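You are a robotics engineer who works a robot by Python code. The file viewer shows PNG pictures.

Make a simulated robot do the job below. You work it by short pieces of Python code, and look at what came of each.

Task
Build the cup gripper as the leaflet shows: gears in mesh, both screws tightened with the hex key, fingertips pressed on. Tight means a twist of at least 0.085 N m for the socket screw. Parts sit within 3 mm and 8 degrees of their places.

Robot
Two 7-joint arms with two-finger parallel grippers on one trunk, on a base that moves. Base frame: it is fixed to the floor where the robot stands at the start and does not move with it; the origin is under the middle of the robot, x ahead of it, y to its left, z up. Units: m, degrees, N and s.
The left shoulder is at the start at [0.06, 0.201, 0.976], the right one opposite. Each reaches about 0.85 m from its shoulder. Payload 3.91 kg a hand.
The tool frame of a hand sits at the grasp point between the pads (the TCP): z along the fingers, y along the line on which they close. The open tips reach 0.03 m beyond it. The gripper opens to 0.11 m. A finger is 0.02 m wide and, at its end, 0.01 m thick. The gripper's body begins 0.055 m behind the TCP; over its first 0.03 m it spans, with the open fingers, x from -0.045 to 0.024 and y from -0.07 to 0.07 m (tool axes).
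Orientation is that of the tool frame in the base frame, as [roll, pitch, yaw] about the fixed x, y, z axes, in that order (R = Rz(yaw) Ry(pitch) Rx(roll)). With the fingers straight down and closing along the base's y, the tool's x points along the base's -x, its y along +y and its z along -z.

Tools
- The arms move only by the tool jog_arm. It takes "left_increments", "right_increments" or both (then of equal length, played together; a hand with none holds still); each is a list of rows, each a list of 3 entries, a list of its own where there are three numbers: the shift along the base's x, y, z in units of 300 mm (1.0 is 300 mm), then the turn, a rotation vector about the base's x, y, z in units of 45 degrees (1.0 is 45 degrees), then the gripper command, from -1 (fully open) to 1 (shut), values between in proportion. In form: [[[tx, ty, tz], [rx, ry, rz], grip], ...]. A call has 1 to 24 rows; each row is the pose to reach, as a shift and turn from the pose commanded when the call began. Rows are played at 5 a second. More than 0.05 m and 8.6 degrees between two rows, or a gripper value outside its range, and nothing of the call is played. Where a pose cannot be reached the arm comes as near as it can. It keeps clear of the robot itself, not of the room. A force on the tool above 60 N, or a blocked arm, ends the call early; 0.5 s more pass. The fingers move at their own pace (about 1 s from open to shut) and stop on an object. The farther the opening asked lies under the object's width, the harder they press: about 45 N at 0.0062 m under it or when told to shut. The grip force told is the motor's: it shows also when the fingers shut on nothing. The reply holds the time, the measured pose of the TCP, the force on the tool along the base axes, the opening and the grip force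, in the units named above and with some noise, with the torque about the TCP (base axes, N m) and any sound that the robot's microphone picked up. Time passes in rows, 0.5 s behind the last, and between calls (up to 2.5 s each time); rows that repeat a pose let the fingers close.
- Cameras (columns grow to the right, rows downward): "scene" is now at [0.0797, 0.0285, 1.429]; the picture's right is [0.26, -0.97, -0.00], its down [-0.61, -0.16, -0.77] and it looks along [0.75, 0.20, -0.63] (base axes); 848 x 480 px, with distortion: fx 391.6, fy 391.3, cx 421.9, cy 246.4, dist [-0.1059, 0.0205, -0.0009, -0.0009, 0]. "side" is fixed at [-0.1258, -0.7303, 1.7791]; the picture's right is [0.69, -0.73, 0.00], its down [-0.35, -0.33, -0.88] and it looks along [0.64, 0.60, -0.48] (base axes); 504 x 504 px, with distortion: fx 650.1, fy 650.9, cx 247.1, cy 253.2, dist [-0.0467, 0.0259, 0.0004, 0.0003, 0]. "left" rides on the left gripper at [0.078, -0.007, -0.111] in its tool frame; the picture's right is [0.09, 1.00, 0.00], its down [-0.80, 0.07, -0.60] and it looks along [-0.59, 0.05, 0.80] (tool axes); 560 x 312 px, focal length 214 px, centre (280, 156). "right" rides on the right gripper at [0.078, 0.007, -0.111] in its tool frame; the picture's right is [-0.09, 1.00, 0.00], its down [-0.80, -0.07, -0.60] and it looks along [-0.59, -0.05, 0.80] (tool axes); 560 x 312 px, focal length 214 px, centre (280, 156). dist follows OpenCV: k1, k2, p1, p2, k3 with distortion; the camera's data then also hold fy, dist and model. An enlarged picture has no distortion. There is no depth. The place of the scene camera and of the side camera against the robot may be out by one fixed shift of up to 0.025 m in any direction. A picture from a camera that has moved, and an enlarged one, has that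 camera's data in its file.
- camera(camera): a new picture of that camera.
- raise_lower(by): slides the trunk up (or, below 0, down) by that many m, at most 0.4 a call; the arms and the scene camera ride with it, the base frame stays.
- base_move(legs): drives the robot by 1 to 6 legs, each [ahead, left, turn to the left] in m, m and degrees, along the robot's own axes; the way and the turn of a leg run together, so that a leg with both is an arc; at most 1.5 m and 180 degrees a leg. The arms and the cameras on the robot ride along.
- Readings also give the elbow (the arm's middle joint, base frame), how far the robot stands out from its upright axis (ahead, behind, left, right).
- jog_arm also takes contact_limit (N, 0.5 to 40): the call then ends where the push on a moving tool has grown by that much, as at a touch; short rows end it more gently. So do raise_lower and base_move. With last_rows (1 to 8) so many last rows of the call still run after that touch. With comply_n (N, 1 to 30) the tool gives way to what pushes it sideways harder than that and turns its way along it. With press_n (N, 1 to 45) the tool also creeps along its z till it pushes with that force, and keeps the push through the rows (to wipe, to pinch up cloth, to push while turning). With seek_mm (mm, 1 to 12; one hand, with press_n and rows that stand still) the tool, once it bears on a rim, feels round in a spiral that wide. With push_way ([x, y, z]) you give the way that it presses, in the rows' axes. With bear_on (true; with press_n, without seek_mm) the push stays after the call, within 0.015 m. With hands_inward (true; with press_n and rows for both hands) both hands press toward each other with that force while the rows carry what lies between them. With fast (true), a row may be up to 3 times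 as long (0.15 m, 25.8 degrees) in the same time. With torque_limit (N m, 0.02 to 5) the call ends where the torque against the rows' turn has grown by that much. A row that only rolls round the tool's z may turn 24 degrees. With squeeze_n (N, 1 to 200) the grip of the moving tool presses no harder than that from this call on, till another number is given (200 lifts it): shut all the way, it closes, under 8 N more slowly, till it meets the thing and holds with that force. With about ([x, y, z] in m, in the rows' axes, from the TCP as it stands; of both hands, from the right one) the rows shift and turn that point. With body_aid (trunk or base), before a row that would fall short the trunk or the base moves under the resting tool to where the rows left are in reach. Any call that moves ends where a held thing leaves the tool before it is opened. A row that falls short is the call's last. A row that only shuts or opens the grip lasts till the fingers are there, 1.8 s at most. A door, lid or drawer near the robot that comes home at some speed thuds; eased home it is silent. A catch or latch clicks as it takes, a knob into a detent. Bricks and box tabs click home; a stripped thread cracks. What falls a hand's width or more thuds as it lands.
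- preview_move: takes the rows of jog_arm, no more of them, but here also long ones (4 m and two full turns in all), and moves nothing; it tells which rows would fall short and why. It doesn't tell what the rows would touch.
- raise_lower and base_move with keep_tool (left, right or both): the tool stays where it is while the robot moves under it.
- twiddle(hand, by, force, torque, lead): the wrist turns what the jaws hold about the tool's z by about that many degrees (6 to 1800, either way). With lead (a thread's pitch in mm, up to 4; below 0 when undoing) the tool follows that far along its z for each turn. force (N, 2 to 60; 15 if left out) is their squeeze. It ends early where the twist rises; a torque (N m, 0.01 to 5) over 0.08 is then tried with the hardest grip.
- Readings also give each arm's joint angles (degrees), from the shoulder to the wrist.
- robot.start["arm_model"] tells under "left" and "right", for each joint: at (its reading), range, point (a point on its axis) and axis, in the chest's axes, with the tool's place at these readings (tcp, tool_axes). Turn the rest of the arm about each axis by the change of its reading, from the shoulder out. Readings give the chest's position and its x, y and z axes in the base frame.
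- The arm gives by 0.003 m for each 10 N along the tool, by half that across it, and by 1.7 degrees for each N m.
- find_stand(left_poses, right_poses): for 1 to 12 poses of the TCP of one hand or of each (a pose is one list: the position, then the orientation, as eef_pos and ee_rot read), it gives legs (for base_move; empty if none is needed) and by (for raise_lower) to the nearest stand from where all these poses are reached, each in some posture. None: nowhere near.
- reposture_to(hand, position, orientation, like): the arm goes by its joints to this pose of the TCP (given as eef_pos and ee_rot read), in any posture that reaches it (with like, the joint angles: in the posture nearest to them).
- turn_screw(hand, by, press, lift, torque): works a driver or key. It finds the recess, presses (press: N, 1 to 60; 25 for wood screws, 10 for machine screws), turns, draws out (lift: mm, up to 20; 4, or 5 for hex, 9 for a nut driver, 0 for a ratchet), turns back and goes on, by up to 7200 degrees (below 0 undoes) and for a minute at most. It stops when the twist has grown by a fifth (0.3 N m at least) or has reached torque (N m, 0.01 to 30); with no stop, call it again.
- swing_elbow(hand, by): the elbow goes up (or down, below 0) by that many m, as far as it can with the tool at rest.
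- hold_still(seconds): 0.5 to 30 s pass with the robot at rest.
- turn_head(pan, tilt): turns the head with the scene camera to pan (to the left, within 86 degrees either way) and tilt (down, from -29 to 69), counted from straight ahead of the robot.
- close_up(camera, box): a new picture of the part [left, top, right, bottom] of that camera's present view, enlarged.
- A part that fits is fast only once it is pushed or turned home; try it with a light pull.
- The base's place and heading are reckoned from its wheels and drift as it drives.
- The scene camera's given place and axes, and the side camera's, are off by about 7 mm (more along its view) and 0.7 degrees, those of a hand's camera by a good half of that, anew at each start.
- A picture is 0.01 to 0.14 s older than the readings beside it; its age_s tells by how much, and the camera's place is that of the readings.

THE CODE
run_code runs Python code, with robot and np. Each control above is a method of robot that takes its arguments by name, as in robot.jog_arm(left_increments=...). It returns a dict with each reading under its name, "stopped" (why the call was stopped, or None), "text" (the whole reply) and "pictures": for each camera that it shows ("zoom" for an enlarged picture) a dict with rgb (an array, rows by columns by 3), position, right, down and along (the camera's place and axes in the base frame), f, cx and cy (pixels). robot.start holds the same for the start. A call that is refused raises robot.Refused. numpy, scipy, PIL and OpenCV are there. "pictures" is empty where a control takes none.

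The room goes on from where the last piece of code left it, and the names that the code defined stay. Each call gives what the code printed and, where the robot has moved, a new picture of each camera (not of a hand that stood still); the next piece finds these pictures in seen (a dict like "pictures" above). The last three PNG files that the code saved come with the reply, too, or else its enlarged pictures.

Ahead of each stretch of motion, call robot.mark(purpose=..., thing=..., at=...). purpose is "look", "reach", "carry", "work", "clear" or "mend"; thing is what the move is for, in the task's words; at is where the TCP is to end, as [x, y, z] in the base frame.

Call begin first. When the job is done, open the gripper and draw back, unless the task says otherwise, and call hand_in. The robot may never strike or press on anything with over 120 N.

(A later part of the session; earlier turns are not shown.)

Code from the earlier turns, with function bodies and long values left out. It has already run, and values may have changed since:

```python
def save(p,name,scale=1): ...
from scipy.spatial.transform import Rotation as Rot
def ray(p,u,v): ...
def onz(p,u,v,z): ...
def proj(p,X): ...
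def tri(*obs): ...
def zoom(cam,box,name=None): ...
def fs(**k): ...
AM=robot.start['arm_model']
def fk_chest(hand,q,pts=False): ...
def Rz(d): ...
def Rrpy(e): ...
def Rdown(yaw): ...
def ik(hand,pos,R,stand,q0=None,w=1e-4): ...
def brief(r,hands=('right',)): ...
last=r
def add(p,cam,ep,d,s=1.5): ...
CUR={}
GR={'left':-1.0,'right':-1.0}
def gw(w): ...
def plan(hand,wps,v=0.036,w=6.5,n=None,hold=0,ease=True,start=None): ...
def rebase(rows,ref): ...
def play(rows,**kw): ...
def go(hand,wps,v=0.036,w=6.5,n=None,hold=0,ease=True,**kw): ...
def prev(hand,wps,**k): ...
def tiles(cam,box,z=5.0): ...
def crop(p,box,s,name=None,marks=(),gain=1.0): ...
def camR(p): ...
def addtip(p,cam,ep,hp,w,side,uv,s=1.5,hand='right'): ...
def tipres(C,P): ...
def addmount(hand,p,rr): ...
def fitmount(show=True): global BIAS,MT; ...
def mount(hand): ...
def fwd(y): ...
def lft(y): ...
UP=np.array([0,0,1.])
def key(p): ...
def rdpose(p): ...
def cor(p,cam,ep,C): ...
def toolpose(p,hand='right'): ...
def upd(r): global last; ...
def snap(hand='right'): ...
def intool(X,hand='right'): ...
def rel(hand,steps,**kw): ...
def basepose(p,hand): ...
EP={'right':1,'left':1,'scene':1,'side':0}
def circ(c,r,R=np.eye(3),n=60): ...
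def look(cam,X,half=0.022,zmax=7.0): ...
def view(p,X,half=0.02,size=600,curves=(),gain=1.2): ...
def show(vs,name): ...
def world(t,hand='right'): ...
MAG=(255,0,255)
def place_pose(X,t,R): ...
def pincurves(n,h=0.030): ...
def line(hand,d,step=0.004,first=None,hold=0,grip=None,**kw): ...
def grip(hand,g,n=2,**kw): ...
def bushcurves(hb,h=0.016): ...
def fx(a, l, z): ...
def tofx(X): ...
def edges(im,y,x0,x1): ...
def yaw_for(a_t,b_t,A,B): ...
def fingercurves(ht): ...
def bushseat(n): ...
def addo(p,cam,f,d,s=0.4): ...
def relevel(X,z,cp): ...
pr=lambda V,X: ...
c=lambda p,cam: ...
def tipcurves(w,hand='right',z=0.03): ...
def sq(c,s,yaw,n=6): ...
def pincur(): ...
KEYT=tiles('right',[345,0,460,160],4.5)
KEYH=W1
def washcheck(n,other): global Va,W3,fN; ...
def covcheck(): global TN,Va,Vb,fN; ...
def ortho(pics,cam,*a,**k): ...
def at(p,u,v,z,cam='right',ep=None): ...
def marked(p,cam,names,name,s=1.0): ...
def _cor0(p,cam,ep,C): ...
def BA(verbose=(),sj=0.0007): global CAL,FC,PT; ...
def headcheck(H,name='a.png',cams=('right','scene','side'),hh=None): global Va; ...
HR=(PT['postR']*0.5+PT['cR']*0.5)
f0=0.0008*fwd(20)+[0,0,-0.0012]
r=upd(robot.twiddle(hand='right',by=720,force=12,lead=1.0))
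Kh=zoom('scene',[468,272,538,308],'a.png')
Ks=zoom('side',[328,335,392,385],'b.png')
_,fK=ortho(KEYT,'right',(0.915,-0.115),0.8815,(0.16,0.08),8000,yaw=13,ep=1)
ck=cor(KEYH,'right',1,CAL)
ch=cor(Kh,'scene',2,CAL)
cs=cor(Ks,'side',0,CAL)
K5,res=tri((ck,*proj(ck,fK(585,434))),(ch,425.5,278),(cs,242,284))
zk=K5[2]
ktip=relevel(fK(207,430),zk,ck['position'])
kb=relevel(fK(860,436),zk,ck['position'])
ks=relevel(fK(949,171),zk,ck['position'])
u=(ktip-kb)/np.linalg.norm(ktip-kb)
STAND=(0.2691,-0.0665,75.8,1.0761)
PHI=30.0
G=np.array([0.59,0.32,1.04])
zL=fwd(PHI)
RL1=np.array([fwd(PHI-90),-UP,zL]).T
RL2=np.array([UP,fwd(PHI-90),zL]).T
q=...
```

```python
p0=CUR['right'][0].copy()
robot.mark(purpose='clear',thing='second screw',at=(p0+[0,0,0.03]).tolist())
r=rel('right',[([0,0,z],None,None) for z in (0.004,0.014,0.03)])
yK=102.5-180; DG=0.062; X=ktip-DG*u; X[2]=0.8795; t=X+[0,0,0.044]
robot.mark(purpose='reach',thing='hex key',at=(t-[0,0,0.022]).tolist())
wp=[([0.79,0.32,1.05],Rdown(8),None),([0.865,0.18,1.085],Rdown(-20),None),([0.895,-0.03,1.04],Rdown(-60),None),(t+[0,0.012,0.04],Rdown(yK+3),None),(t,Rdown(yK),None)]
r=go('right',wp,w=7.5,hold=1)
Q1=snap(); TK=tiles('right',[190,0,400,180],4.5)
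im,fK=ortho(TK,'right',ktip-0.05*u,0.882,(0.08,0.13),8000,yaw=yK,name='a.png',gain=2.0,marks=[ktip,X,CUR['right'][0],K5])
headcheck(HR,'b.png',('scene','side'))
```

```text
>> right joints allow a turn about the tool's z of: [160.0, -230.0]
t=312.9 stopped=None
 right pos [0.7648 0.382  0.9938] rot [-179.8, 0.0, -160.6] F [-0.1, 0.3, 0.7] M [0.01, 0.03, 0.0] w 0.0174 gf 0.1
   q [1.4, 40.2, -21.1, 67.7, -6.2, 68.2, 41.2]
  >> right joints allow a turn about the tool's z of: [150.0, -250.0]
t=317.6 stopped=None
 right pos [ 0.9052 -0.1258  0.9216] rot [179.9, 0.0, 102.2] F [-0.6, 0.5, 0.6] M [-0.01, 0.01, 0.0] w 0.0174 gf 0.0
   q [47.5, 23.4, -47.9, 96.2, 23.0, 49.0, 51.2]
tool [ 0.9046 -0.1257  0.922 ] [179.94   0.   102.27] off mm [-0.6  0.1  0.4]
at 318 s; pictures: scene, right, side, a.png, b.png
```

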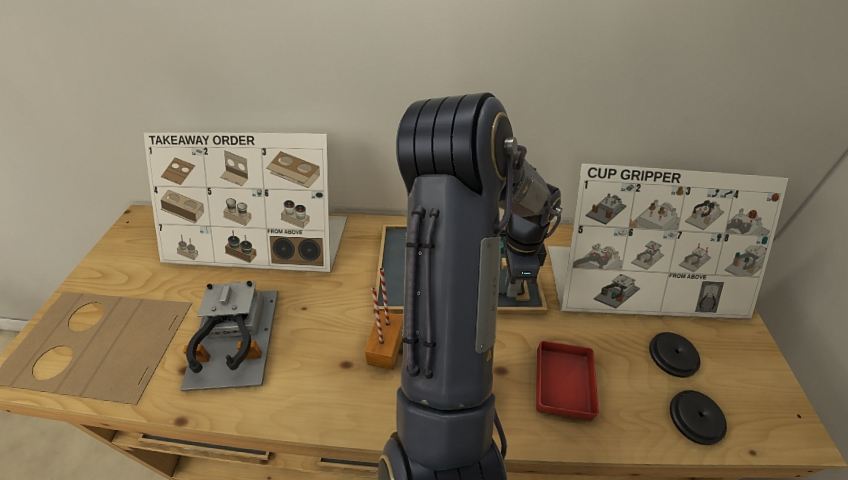

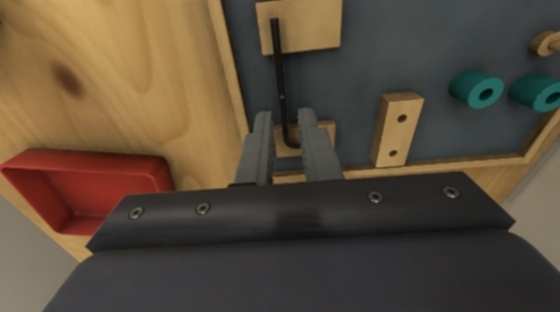

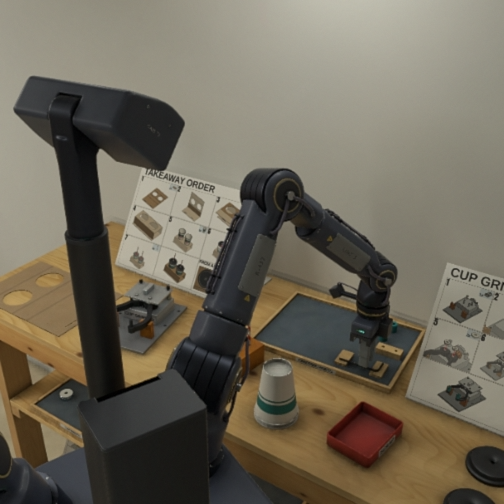

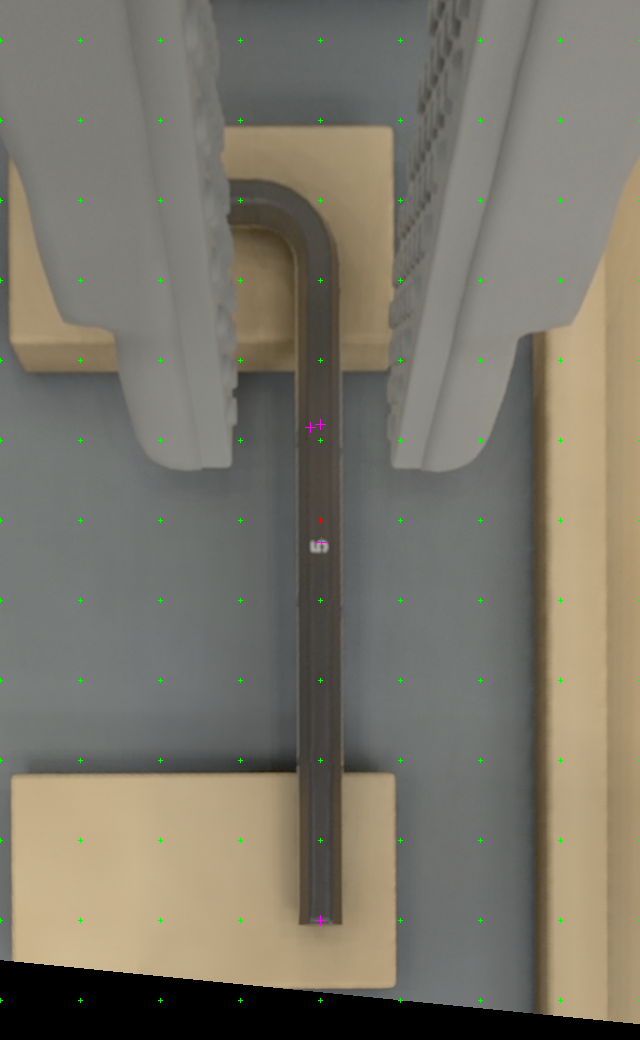

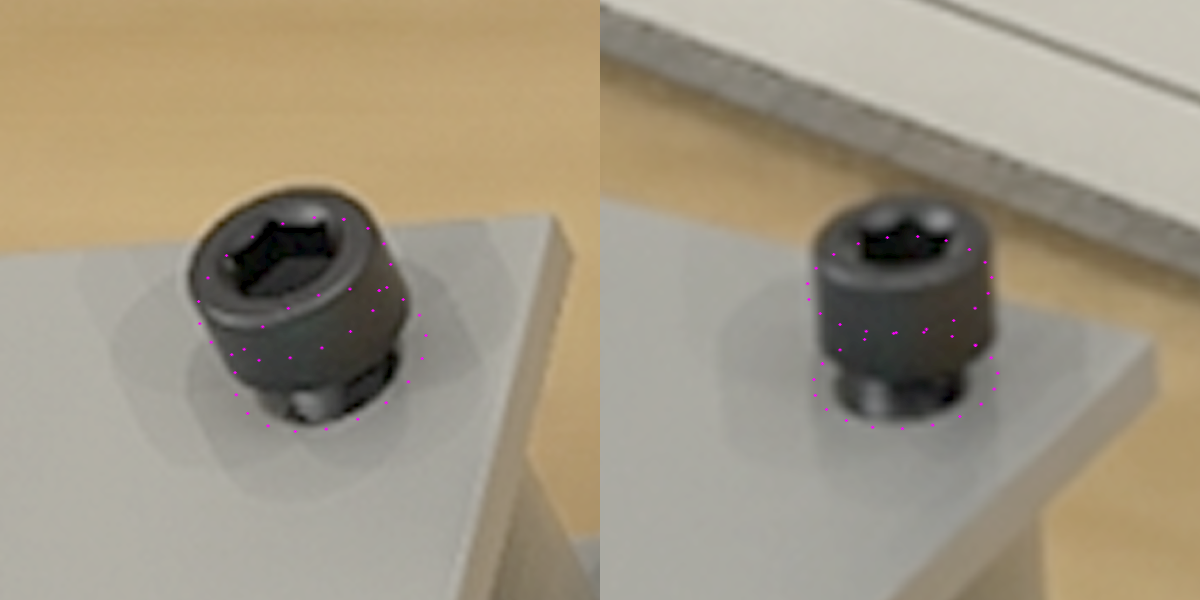

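```python
d=fK(319.5,432)-CUR['right'][0]; d[2]=0
dz=0.9022-CUR['right'][0][2]
r=line('right',[0,0,dz],0.004,first=d,contact_limit=3,hold=1)
r=grip('right',1,squeeze_n=40)
Q2=snap(); KPICK=(CUR['right'][0].copy(),CUR['right'][1].copy()); TK=tiles('right',[190,0,400,190],4.5)
im,fK=ortho(TK,'right',ktip-0.05*u,0.882,(0.08,0.13),8000,yaw=yK,name='a.png',gain=2.0,marks=[ktip,CUR['right'][0],K5])
show([view(look(c,X,0.06),X,0.06,700,gain=1.5) for c in('scene','side')],'b.png')
```

```text
>> right joints allow a turn about the tool's z of: [150.0, -270.0]
t=319.0 stopped=None
 right pos [ 0.9036 -0.1245  0.903 ] rot [179.9, 0.0, 102.2] F [-0.2, -1.0, 0.5] M [0.01, 0.0, -0.03] w 0.0174 gf 0.0
   q [49.4, 25.6, -46.3, 97.1, 25.3, 46.3, 49.4]
  >> right joints allow a turn about the tool's z of: [150.0, -270.0]
t=320.2 stopped=None
 right pos [ 0.9033 -0.1244  0.9032] rot [-180.0, 0.1, 102.2] F [-0.1, 0.2, -1.0] M [0.01, -0.01, 0.02] w 0.0046 gf 45.0
   q [49.2, 25.6, -46.4, 97.1, 25.1, 46.4, 49.6]
tool [ 0.9028 -0.1249  0.9035] [-179.94   -0.    102.25] off mm [-0.5 -0.5  0.3]
at 320 s; pictures: scene, right, side, a.png, b.png
```

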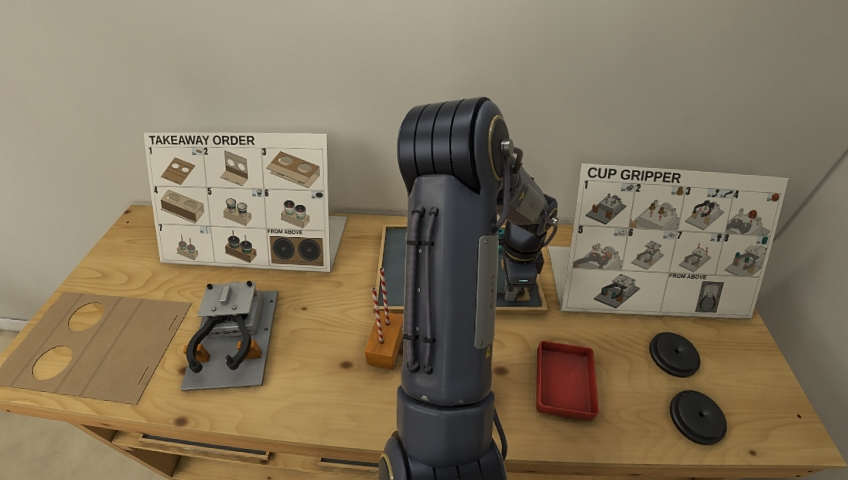

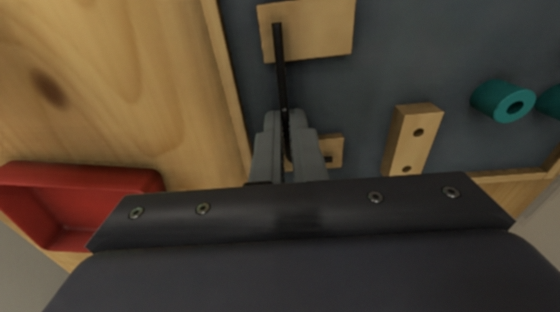

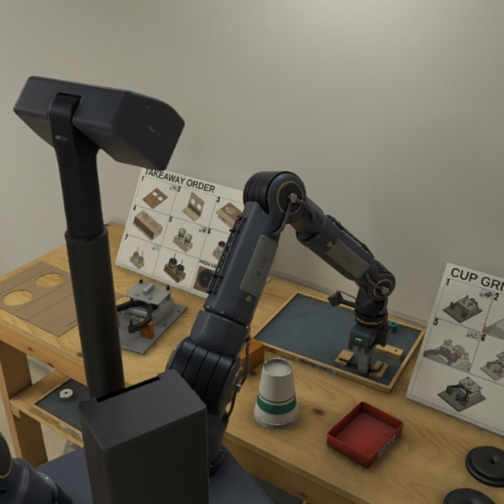

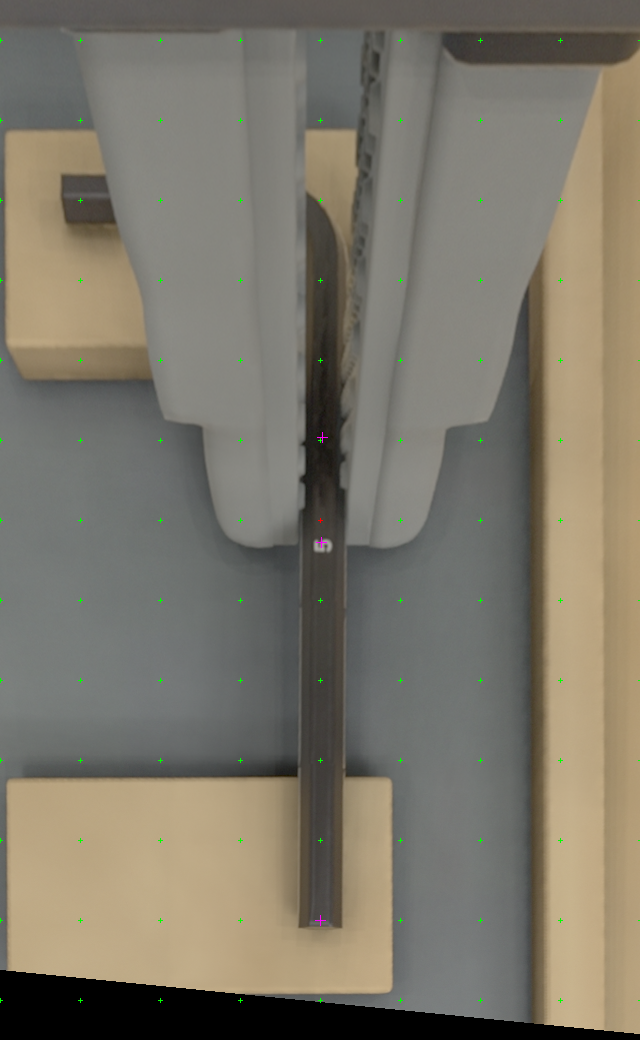

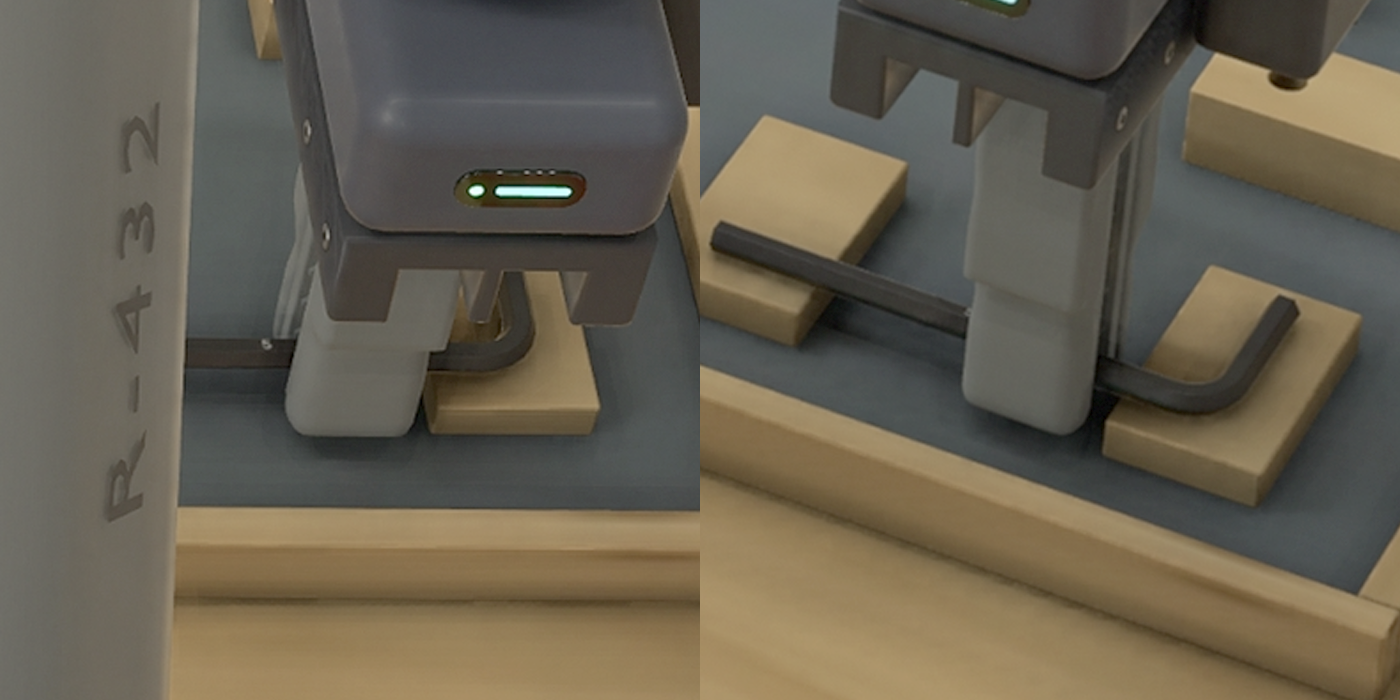

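```python
from PIL import Image
ps={c:robot.camera(camera=c)['pictures'][c] for c in ['scene','side','right','left']}
Image.fromarray(ps['scene']['rgb']).resize((1696,960),Image.LANCZOS).save('a.png')
Image.fromarray(ps['side']['rgb']).resize((1008,1008),Image.LANCZOS).save('b.png')
Image.fromarray(ps['right']['rgb']).resize((1120,624),Image.LANCZOS).save('c.png')
print(last['text'])
```

```text
t: 320.2
left_eef_pos: [0.1856, 0.3684, 1.3179]
left_ee_rot: [179.9, -0.1, -104.2]
left_wrist_force: [0.5, 0.2, -0.1]
left_mean force: [-0.17, -0.16, 0.02]
left_moment: [0.02, 0.01, 0.0]
left_grip_width: 0.1101
left_gripper_force: 0.1
left_joint angles: [-24.3, 13.8, 2.0, 59.7, -20.2, 114.3, 19.2]
left_elbow: [0.0262, 0.1322, 1.3962]
right_eef_pos: [0.9033, -0.1244, 0.9032]
right_ee_rot: [-180.0, 0.1, 102.2]
right_wrist_force: [-0.1, 0.2, -1.0]
right_mean force: [0.12, 0.09, 0.17]
right_moment: [0.01, -0.01, 0.02]
right_grip_width: 0.0046
right_gripper_force: 45.0
right_joint angles: [49.2, 25.6, -46.4, 97.1, 25.1, 46.4, 49.6]
right_elbow: [0.7028, -0.0201, 1.3239]
right joints allow a turn about the tool's z of: [150.0, -270.0]
trunk travel left (down, up): [-0.519, 0.071]
robot x, y, heading: [0.2696, -0.0724, 75.8]
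stands out: [0.452, 0.287, 0.356, 0.691]
chest position: [0.2682, -0.0677, 1.0746]
chest axes: [[0.2462, 0.9692, -0.001], [-0.9692, 0.2462, 0.001], [0.0012, 0.0008, 1.0]]
head pan, tilt: [-61.9, 45.1]
stops so far: 1
at 320 s; pictures: a.png, b.png, c.png
```

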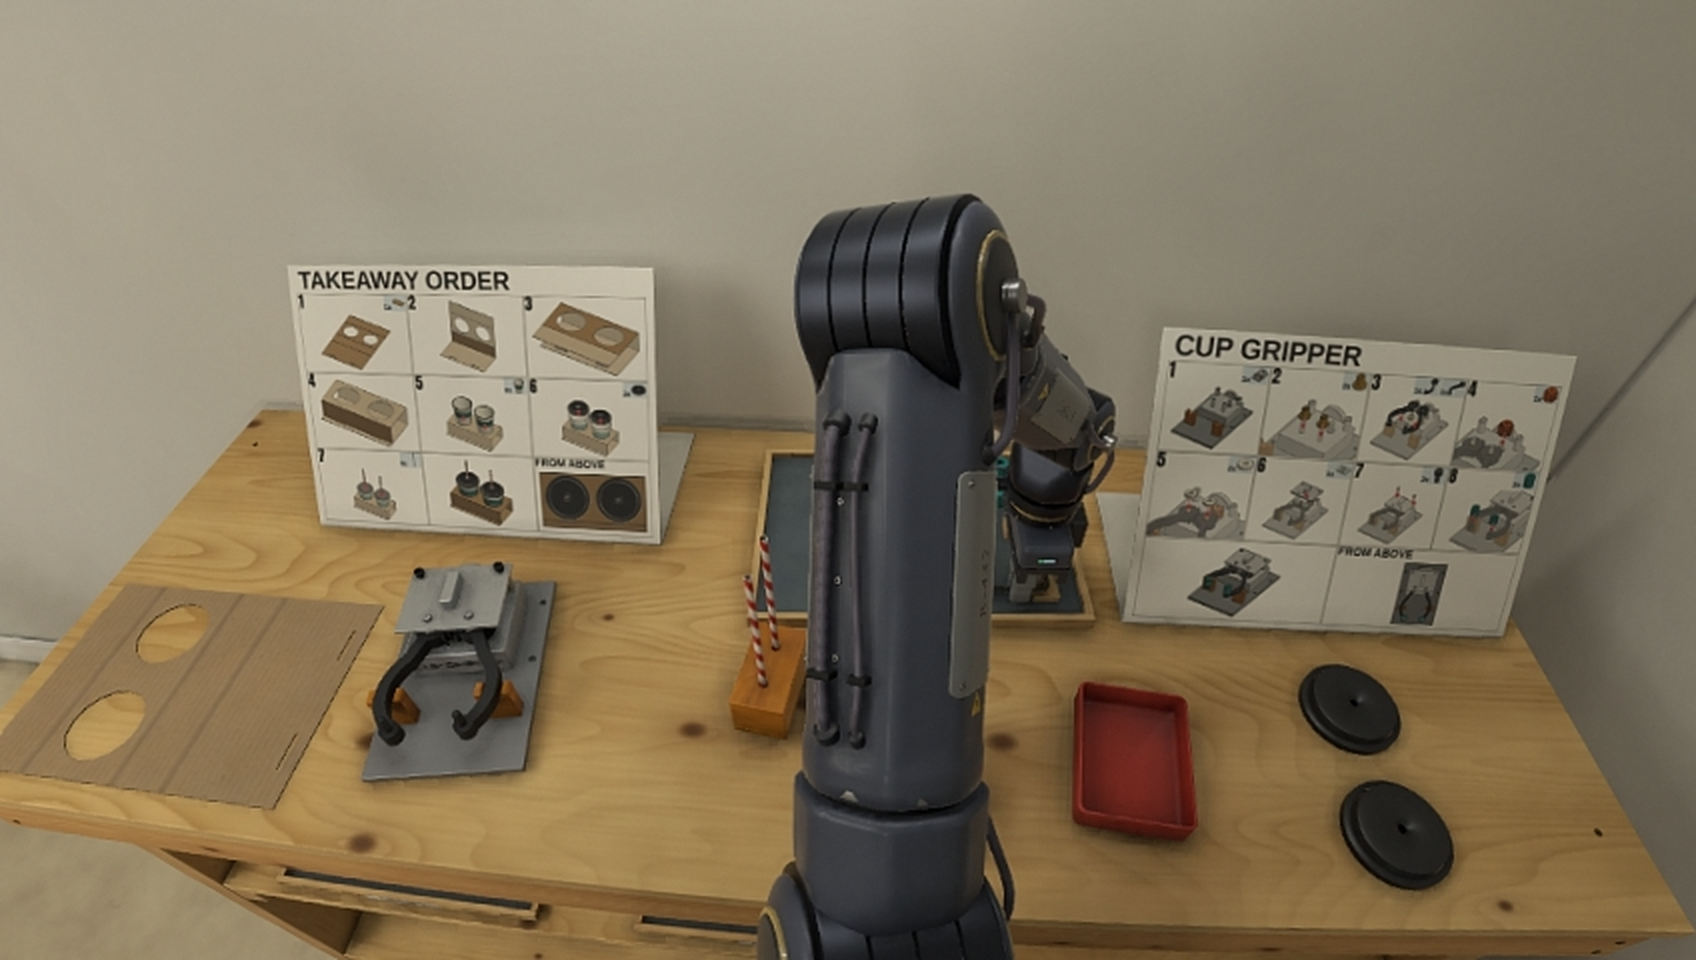

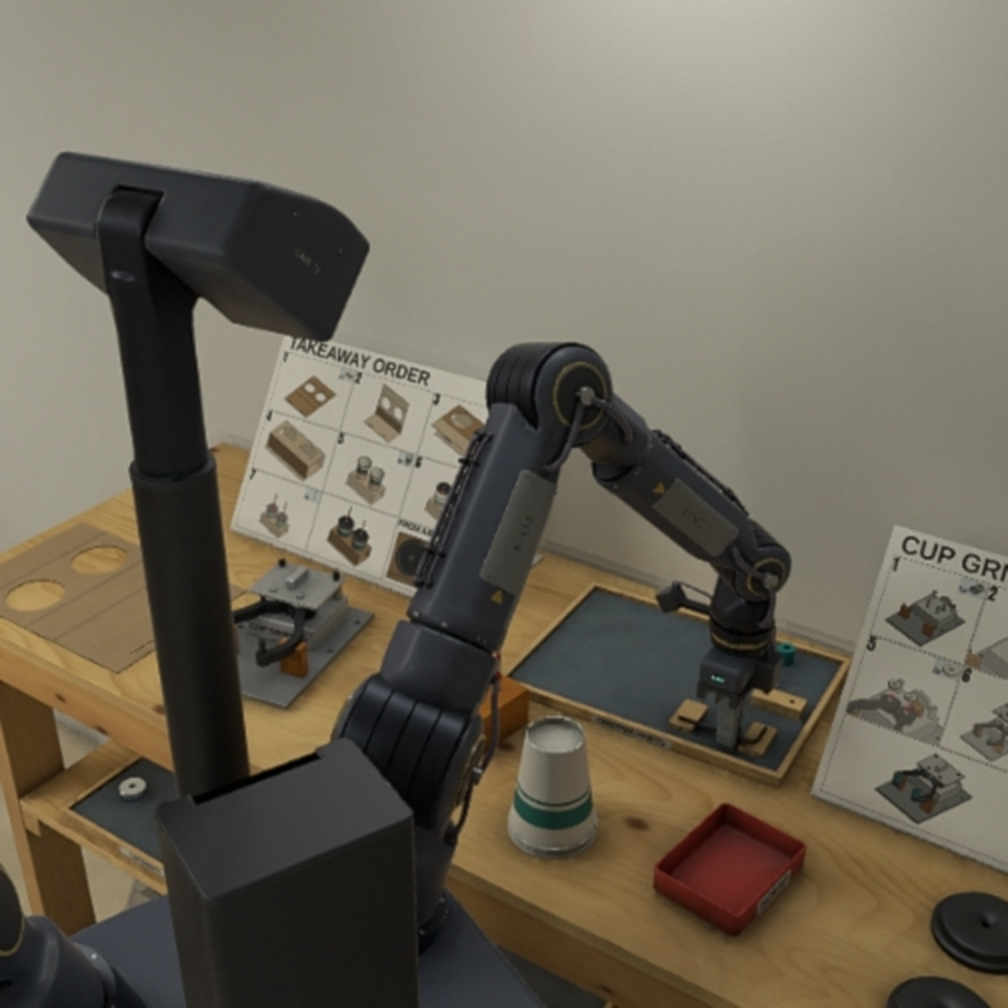

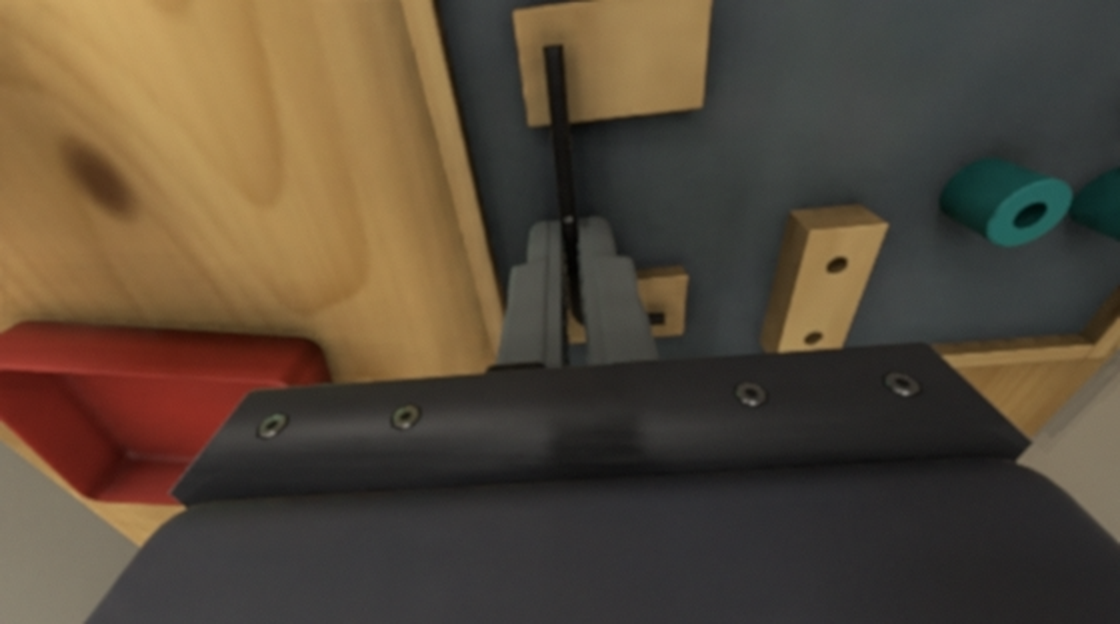

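```python
PHI=38
G=np.array([0.59,0.32,1.04])
zL=fwd(PHI); RL1=np.array([fwd(PHI-90),-UP,zL]).T; RL2=np.array([UP,fwd(PHI-90),zL]).T
print(np.linalg.det(RL1),np.linalg.det(RL2))
RR1=Rdown(PHI-90); RR2=Rdown(PHI)
PR1=G+0.037*fwd(PHI-90)+0.024*UP
print(AM['left']['range'],AM['right']['range'])
p0=CUR['right'][0]
wR=[(p0+[0,0,0.04],None,None),([0.90,-0.02,1.04],Rdown(-72),None),([0.83,0.16,1.10],Rdown(-63),None),([0.71,0.265,1.09],Rdown(-55),None),(PR1,RR1,None)]
wL=[(G-0.08*zL,RL1,gw(0.03))]
rR=plan('right',wR); rL=plan('left',wL,n=len(rR)); print(len(rR),len(rL))
def sub(rows,n=24): return [rows[int(round(i))] for i in np.linspace(0,len(rows)-1,min(n,len(rows)))]
def pad(a,n): return a+[a[-1]]*(n-len(a))
n=max(len(rR),len(rL))
print(robot.preview_move(left_increments=sub(pad(rL,n)),right_increments=sub(pad(rR,n)))['text'])
# whole sequence
def row(hand,p,R,g,base=None):
    p0,R0=base or CUR[hand]
    return [((np.array(p)-p0)/0.3).tolist(),(np.degrees(Rot.from_matrix(R@R0.T).as_rotvec())/45).tolist(),float(g)]
sL=sub(pad(rL,n),10); sR=sub(pad(rR,n),10)
PL=G-0.018*zL
seq=[((PL,RL1,gw(.03)),(PR1,RR1,1)),((PL,RL1,1),(PR1,RR1,1)),((PL,RL1,1),(PR1,RR1,gw(.03))),((PL,RL1,1),(PR1+[0,0,0.05],RR1,gw(.03))),
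 ((PL,RL1,1),(PR1+[0,0,0.09],Rdown(PHI-70),gw(.03))),((PL,RL2,1),(G+[0,0,0.125],RR2,gw(.03))),((PL,RL2,1),(G+[0,0,0.08],RR2,gw(.03))),((PL,RL2,1),(G+[0,0,0.054],RR2,gw(.03))),((PL,RL2,1),(G+[0,0,0.054],RR2,1)),((PL,RL2,gw(.03)),(G+[0,0,0.054],RR2,1)),((PL-0.08*zL,RL2,gw(.03)),(G+[0,0,0.054],RR2,1))]
print(robot.preview_move(left_increments=sL+[row('left',*a) for a,b in seq],right_increments=sR+[row('right',*b) for a,b in seq])['text'])
qL=last['left_joint angles']; qR=last['right_joint angles']
for a,b in seq:
    qL,eL,PLk=ik('left',a[0],a[1],STAND,qL); qR,eR,PRk=ik('right',b[0],b[1],STAND,qR)
    print(qL.round(0),round(eL,4),'|',qR.round(0),round(eR,4))
```

```text
1.0000000000000002 1.0000000000000002
[[-129.0, 129.0], [-84.0, 118.0], [-147.0, 147.0], [2.0, 152.0], [-164.0, 164.0], [-115.0, 115.0], [-172.0, 172.0]] [[-129.0, 129.0], [-84.0, 118.0], [-147.0, 147.0], [2.0, 152.0], [-164.0, 164.0], [-115.0, 115.0], [-172.0, 172.0]]
23 23
every row is in reach
every row is in reach
[-36.  60.  15. 113.  11. -72.  59.] 0.0 | [-26.  17. -27.  99. -14.  66. 133.] 0.0
[-36.  60.  15. 113.  11. -72.  59.] 0.0 | [-26.  17. -27.  99. -14.  66. 133.] 0.0
[-36.  60.  15. 113.  11. -72.  59.] 0.0 | [-26.  17. -27.  99. -14.  66. 133.] 0.0
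[-36.  60.  15. 113.  11. -72.  59.] 0.0 | [-28.  14. -26.  93. -14.  75. 134.] 0.0
[-36.  60.  15. 113.  11. -72.  59.] 0.0 | [-28.  13. -24.  88. -15.  83. 115.] 0.0
[ -9.  75.  48. 113.   1. -76. 116.] 0.0 | [-22.  17. -13.  82. -16.  86.  49.] 0.0
[ -9.  75.  48. 113.   1. -76. 116.] 0.0 | [-21.  18. -14.  88. -16.  78.  49.] 0.0
[ -9.  75.  48. 113.   1. -76. 116.] 0.0 | [-20.  19. -14.  92. -16.  73.  49.] 0.0
[ -9.  75.  48. 113.   1. -76. 116.] 0.0 | [-20.  19. -14.  92. -16.  73.  49.] 0.0
[ -9.  75.  48. 113.   1. -76. 116.] 0.0 | [-20.  19. -14.  92. -16.  73.  49.] 0.0
[ -8.  74.  49. 129.   2. -89. 117.] 0.0 | [-20.  19. -14.  92. -16.  73.  49.] 0.0
at 320 s; pictures: scene, side
```

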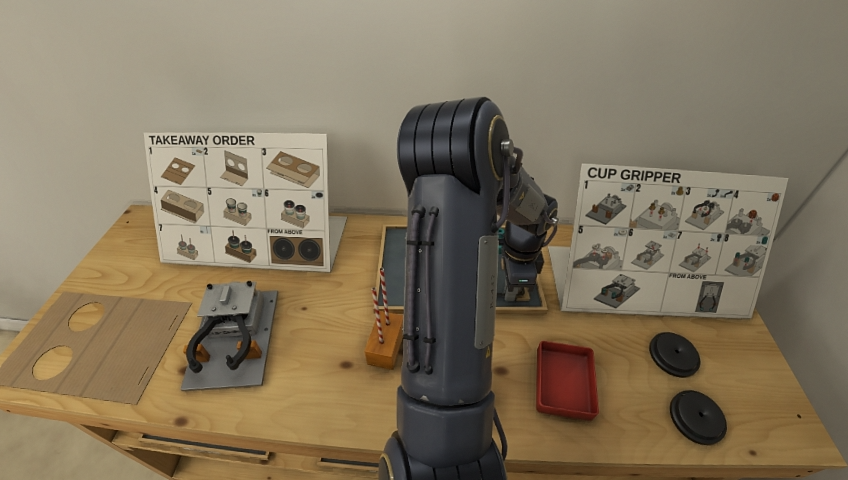

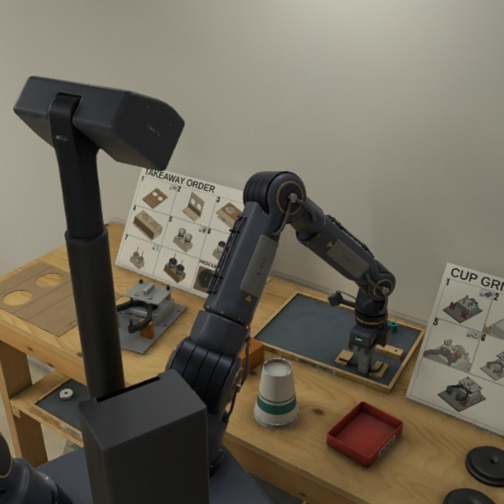

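```python
qL=last['left_joint angles']
p0L,R0L=CUR['left']
for rw in sub(rL,6):
    p=p0L+0.3*np.array(rw[0]); R=Rot.from_rotvec(np.radians(45*np.array(rw[1]))).as_matrix()@R0L
    qL,e,P=ik('left',p,R,STAND,qL); print(p.round(3),qL.round(0),'elbow',P[3].round(3),'wrist',P[5].round(3))
robot.mark(purpose='carry',thing='hex key',at=PR1.tolist())
r=play({'right':rR,'left':rL}); brief(r,('right','left'))
```

```text
[0.187 0.368 1.316] [-24.  14.   2.  61. -20. 113.  20.] elbow [0.027 0.13  1.396] wrist [0.186 0.368 1.521]
[0.233 0.355 1.28 ] [-24.   8.   3.  75. -11.  95.  30.] elbow [0.006 0.105 1.398] wrist [0.189 0.344 1.48 ]
[0.328 0.328 1.202] [-26.   1.   4. 105.   0.  49.  43.] elbow [-0.02   0.073  1.395] wrist [0.209 0.283 1.363]
[0.404 0.306 1.14 ] [-27.   8.   9. 125.   8.   3.  49.] elbow [0.005 0.102 1.398] wrist [0.247 0.229 1.247]
[0.497 0.279 1.064] [-36.  42.  13. 131.  12. -64.  60.] elbow [0.172 0.209 1.356] wrist [0.33  0.164 1.091]
[0.527 0.271 1.04 ] [-39.  56.  14. 125.  13. -81.  63.] elbow [0.241 0.225 1.314] wrist [0.365 0.145 1.04 ]
  >> left joints allow a turn about the tool's z of: [200.0, -190.0] | right joints allow a turn about the tool's z of: [90.0, -320.0]
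t=325.6 stopped=None
 right pos [0.6131 0.291  1.062 ] rot [180.0, 0.0, 128.0] F [-0.5, -0.2, -0.1] M [-0.04, 0.01, -0.04] w 0.0046 gf 44.5
   q [-26.0, 16.5, -26.9, 99.5, -14.1, 66.3, 133.6]
 left pos [0.5255 0.2702 1.0395] rot [-89.9, 0.2, -51.9] F [0.1, 0.3, 0.0] M [0.0, -0.02, 0.02] w 0.0314 gf 0.0
   q [-36.5, 56.5, 16.8, 125.8, 12.6, -82.0, 60.1]
at 326 s; pictures: scene, right, left, side
```

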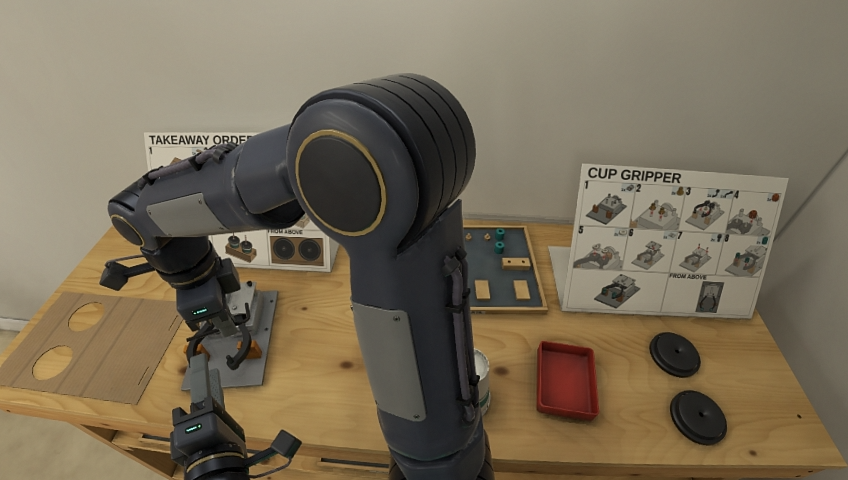

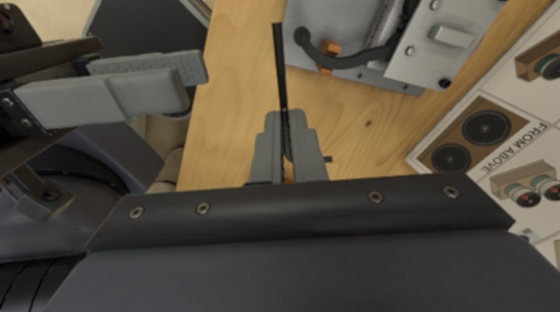

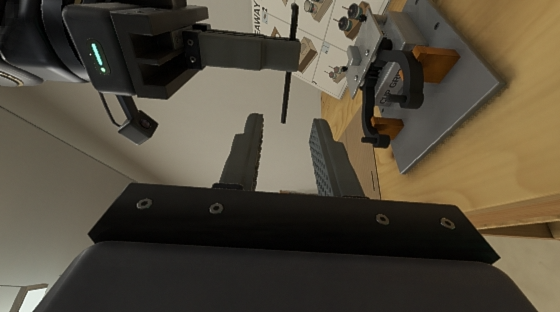

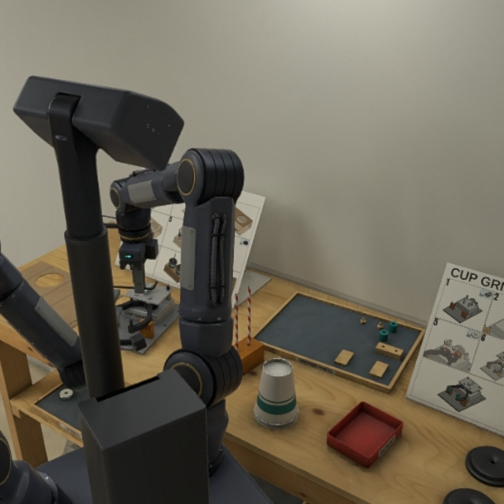

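```python
pR=snap('right'); pL=snap('left'); pR['cam']='right'; pL['cam']='left'
print(EP, {k:(np.round(v,4) if not isinstance(v,dict) else v) for k,v in CAL.items()} if isinstance(CAL,dict) else CAL)
def keycurve(tip,bend,sdir,n=24):
    return np.vstack([np.linspace(tip,bend,n),np.linspace(bend,bend+0.033*sdir,9)])
kt=world([0.061,0,0.024]); kb=world([-0.031,0,0.024]); ks=CUR['right'][1][:,1]
KC=keycurve(kt,kb,ks)
mid=(kt+kb)/2
zl=look('left',mid,0.06); zr=look('right',world([0.03,-0.02,0.024]),0.06)
v1=view(zl,mid,0.06,800,[(KC,MAG)]+tipcurves(0,'right'),gain=1.8)
v2=view(zr,world([0.03,-0.02,0.024]),0.06,800,[(KC,MAG)]+tipcurves(0.031,'left'),gain=1.5)
show([v1,v2],'a.png')
print('key tip in left tool',intool(kt,'left'),'bend',intool(kb,'left'))
```

```text
tool [0.6123 0.2905 1.0627] [179.86   0.09 127.84] off mm [-0.8 -0.5  0.7]
tool [0.5259 0.2693 1.0387] [-90.09   0.12 -51.87] off mm [ 0.4 -0.9 -0.8]
{'right': 2, 'left': 2, 'scene': 2, 'side': 0} {'scene': array([-0.0032, -0.0045,  0.0052, -0.0007,  0.0065,  0.0083]), 'side': array([ 0.0025, -0.0206, -0.0033, -0.0006,  0.006 , -0.0003]), 'right': array([-0.0046,  0.0028,  0.008 , -0.0003, -0.0025,  0.0087]), 'left': array([-0.0013,  0.0007, -0.0002, -0.0011, -0.0023, -0.0017]), 'shift': array([ 0.0053, -0.0014,  0.0088]), 'drift': array([-0.004 ,  0.0049,  0.0053]), 'tip': array([-0.0006,  0.0001,  0.    ]), 'drift1': array([-0.0001,  0.0006, -0.0008]), 's2': array([ 0.0014, -0.0019,  0.0002])}
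key tip in left tool [-0.0243 -0.      0.0814] bend [ 0.0677 -0.0003  0.0809]
at 326 s; pictures: a.png
```

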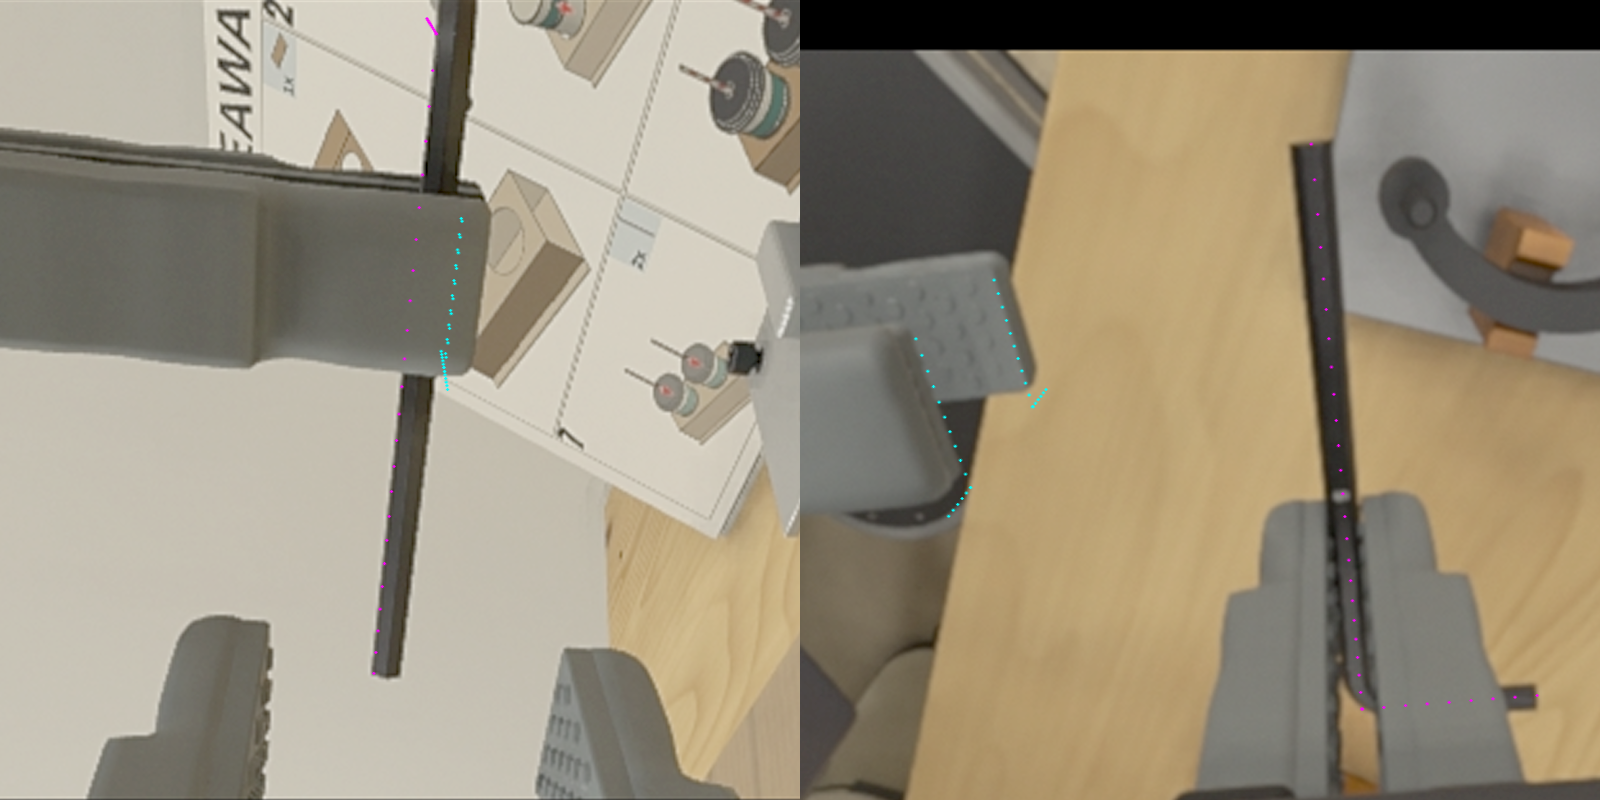

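```python
def padcurves(w,hand):
    out=[]
    for s in(-1,1):
        out.append(np.array([world([x,s*w/2,0.03],hand) for x in np.linspace(-.01,.01,11)]))
        out.append(np.array([world([0.01,s*w/2,z],hand) for z in np.linspace(-.02,.03,26)]))
    return out
c=world([0,0,0.03],'left')
zl=look('left',c,0.04)
v1=view(zl,c,0.04,900,[(KC,MAG)]+padcurves(0.0314,'left'),gain=1.8)
show([v1],'a.png')
```

```text
at 326 s; pictures: a.png
```

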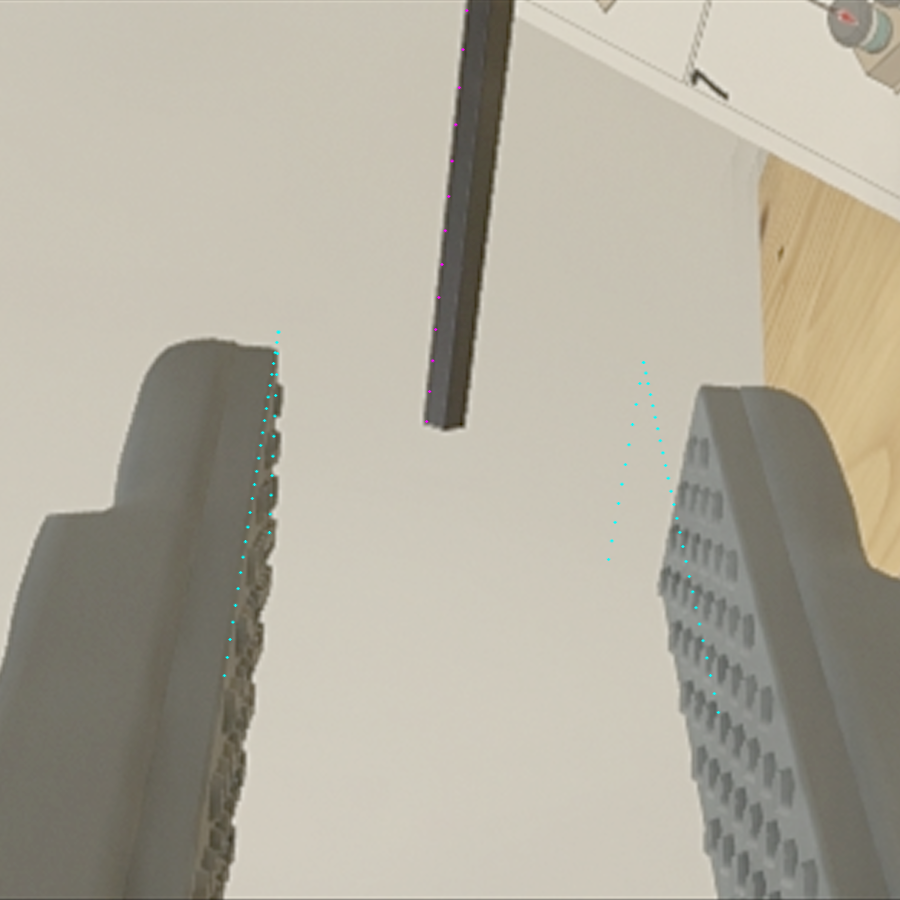

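```python
PL=world([0.0005,0,0.0814-0.018],'left'); print(PL)
robot.mark(purpose='reach',thing='hex key',at=PL.tolist())
rows=plan('left',[(PL,RL1,gw(0.02))],v=0.018)
rows+= [[rows[-1][0],rows[-1][1],1.0]]*3
r=play({'left':rows}); brief(r,('left','right'))
```

```text
[0.5761 0.3081 1.0386]
  >> left joints allow a turn about the tool's z of: [210.0, -200.0]
t=328.9 stopped=None
 left pos [0.5742 0.3094 1.0399] rot [-89.7, -0.1, -52.2] F [0.8, 0.1, 0.7] M [-0.05, -0.02, 0.03] w 0.0034 gf 44.7
   q [-35.3, 59.5, 15.8, 113.7, 10.2, -72.6, 58.9]
 right pos [0.613  0.2909 1.0619] rot [179.9, 0.1, 128.0] F [0.0, -0.1, 0.5] M [0.03, 0.0, -0.01] w 0.0046 gf 44.6
   q [-26.0, 16.4, -26.9, 99.5, -14.1, 66.3, 133.6]
at 329 s; pictures: scene, left, side
```

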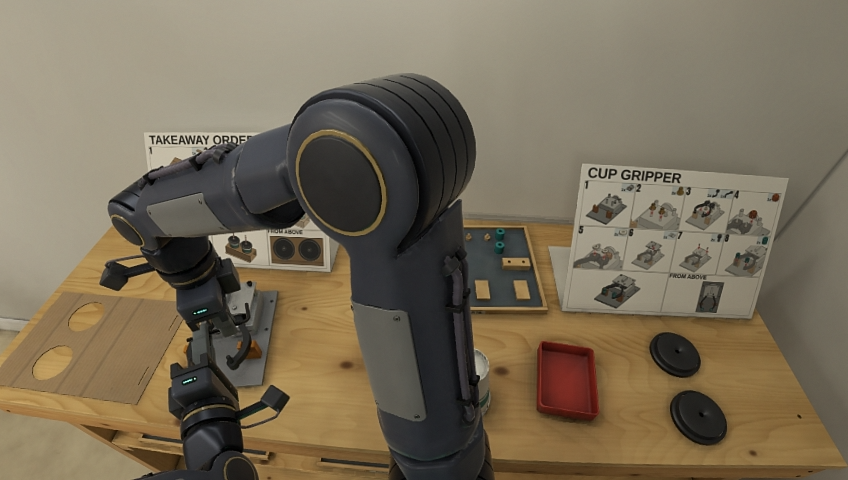

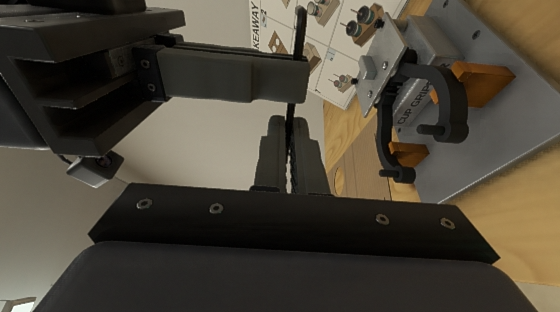

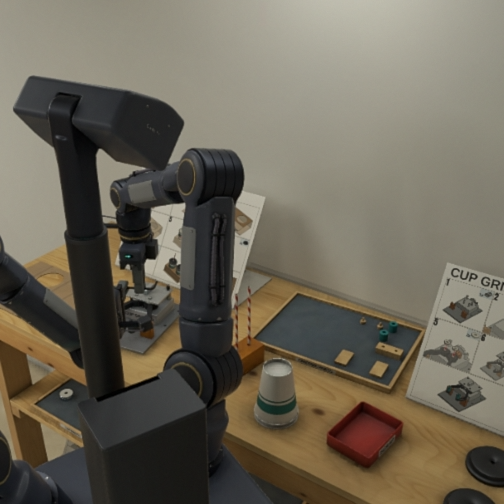

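```python
pR=snap('right'); pL=snap('left')
kt=world([0.061,0,0.024]); kb=world([-0.031,0,0.024]); ks=CUR['right'][1][:,1]
KC=keycurve(kt,kb,ks)
KL=dict(tip=intool(kt,'left'),bend=intool(kb,'left'),s=CUR['left'][1].T@ks); print(KL)
HO1=dict(right=CUR['right'],left=CUR['left'])
c=world([0.03,-0.01,0.024])
zl=look('left',(kt+kb)/2,0.06); zr=look('right',c,0.05)
v1=view(zl,(kt+kb)/2,0.06,800,[(KC,MAG)],gain=1.8)
v2=view(zr,c,0.05,800,[(KC,MAG)]+padcurves(0.005,'left'),gain=1.5)
show([v1,v2],'a.png')
```

```text
tool [0.6121 0.2904 1.0626] [179.89   0.07 127.88] off mm [-0.9 -0.5  0.7]
tool [0.5748 0.3077 1.04  ] [-89.87  -0.17 -52.15] off mm [ 0.6 -1.7  0.1]
{'tip': array([-0.0245,  0.0015,  0.0189]), 'bend': array([0.0675, 0.0016, 0.019 ]), 's': array([-0.0005,  0.0004,  1.    ])}
at 329 s; pictures: a.png
```

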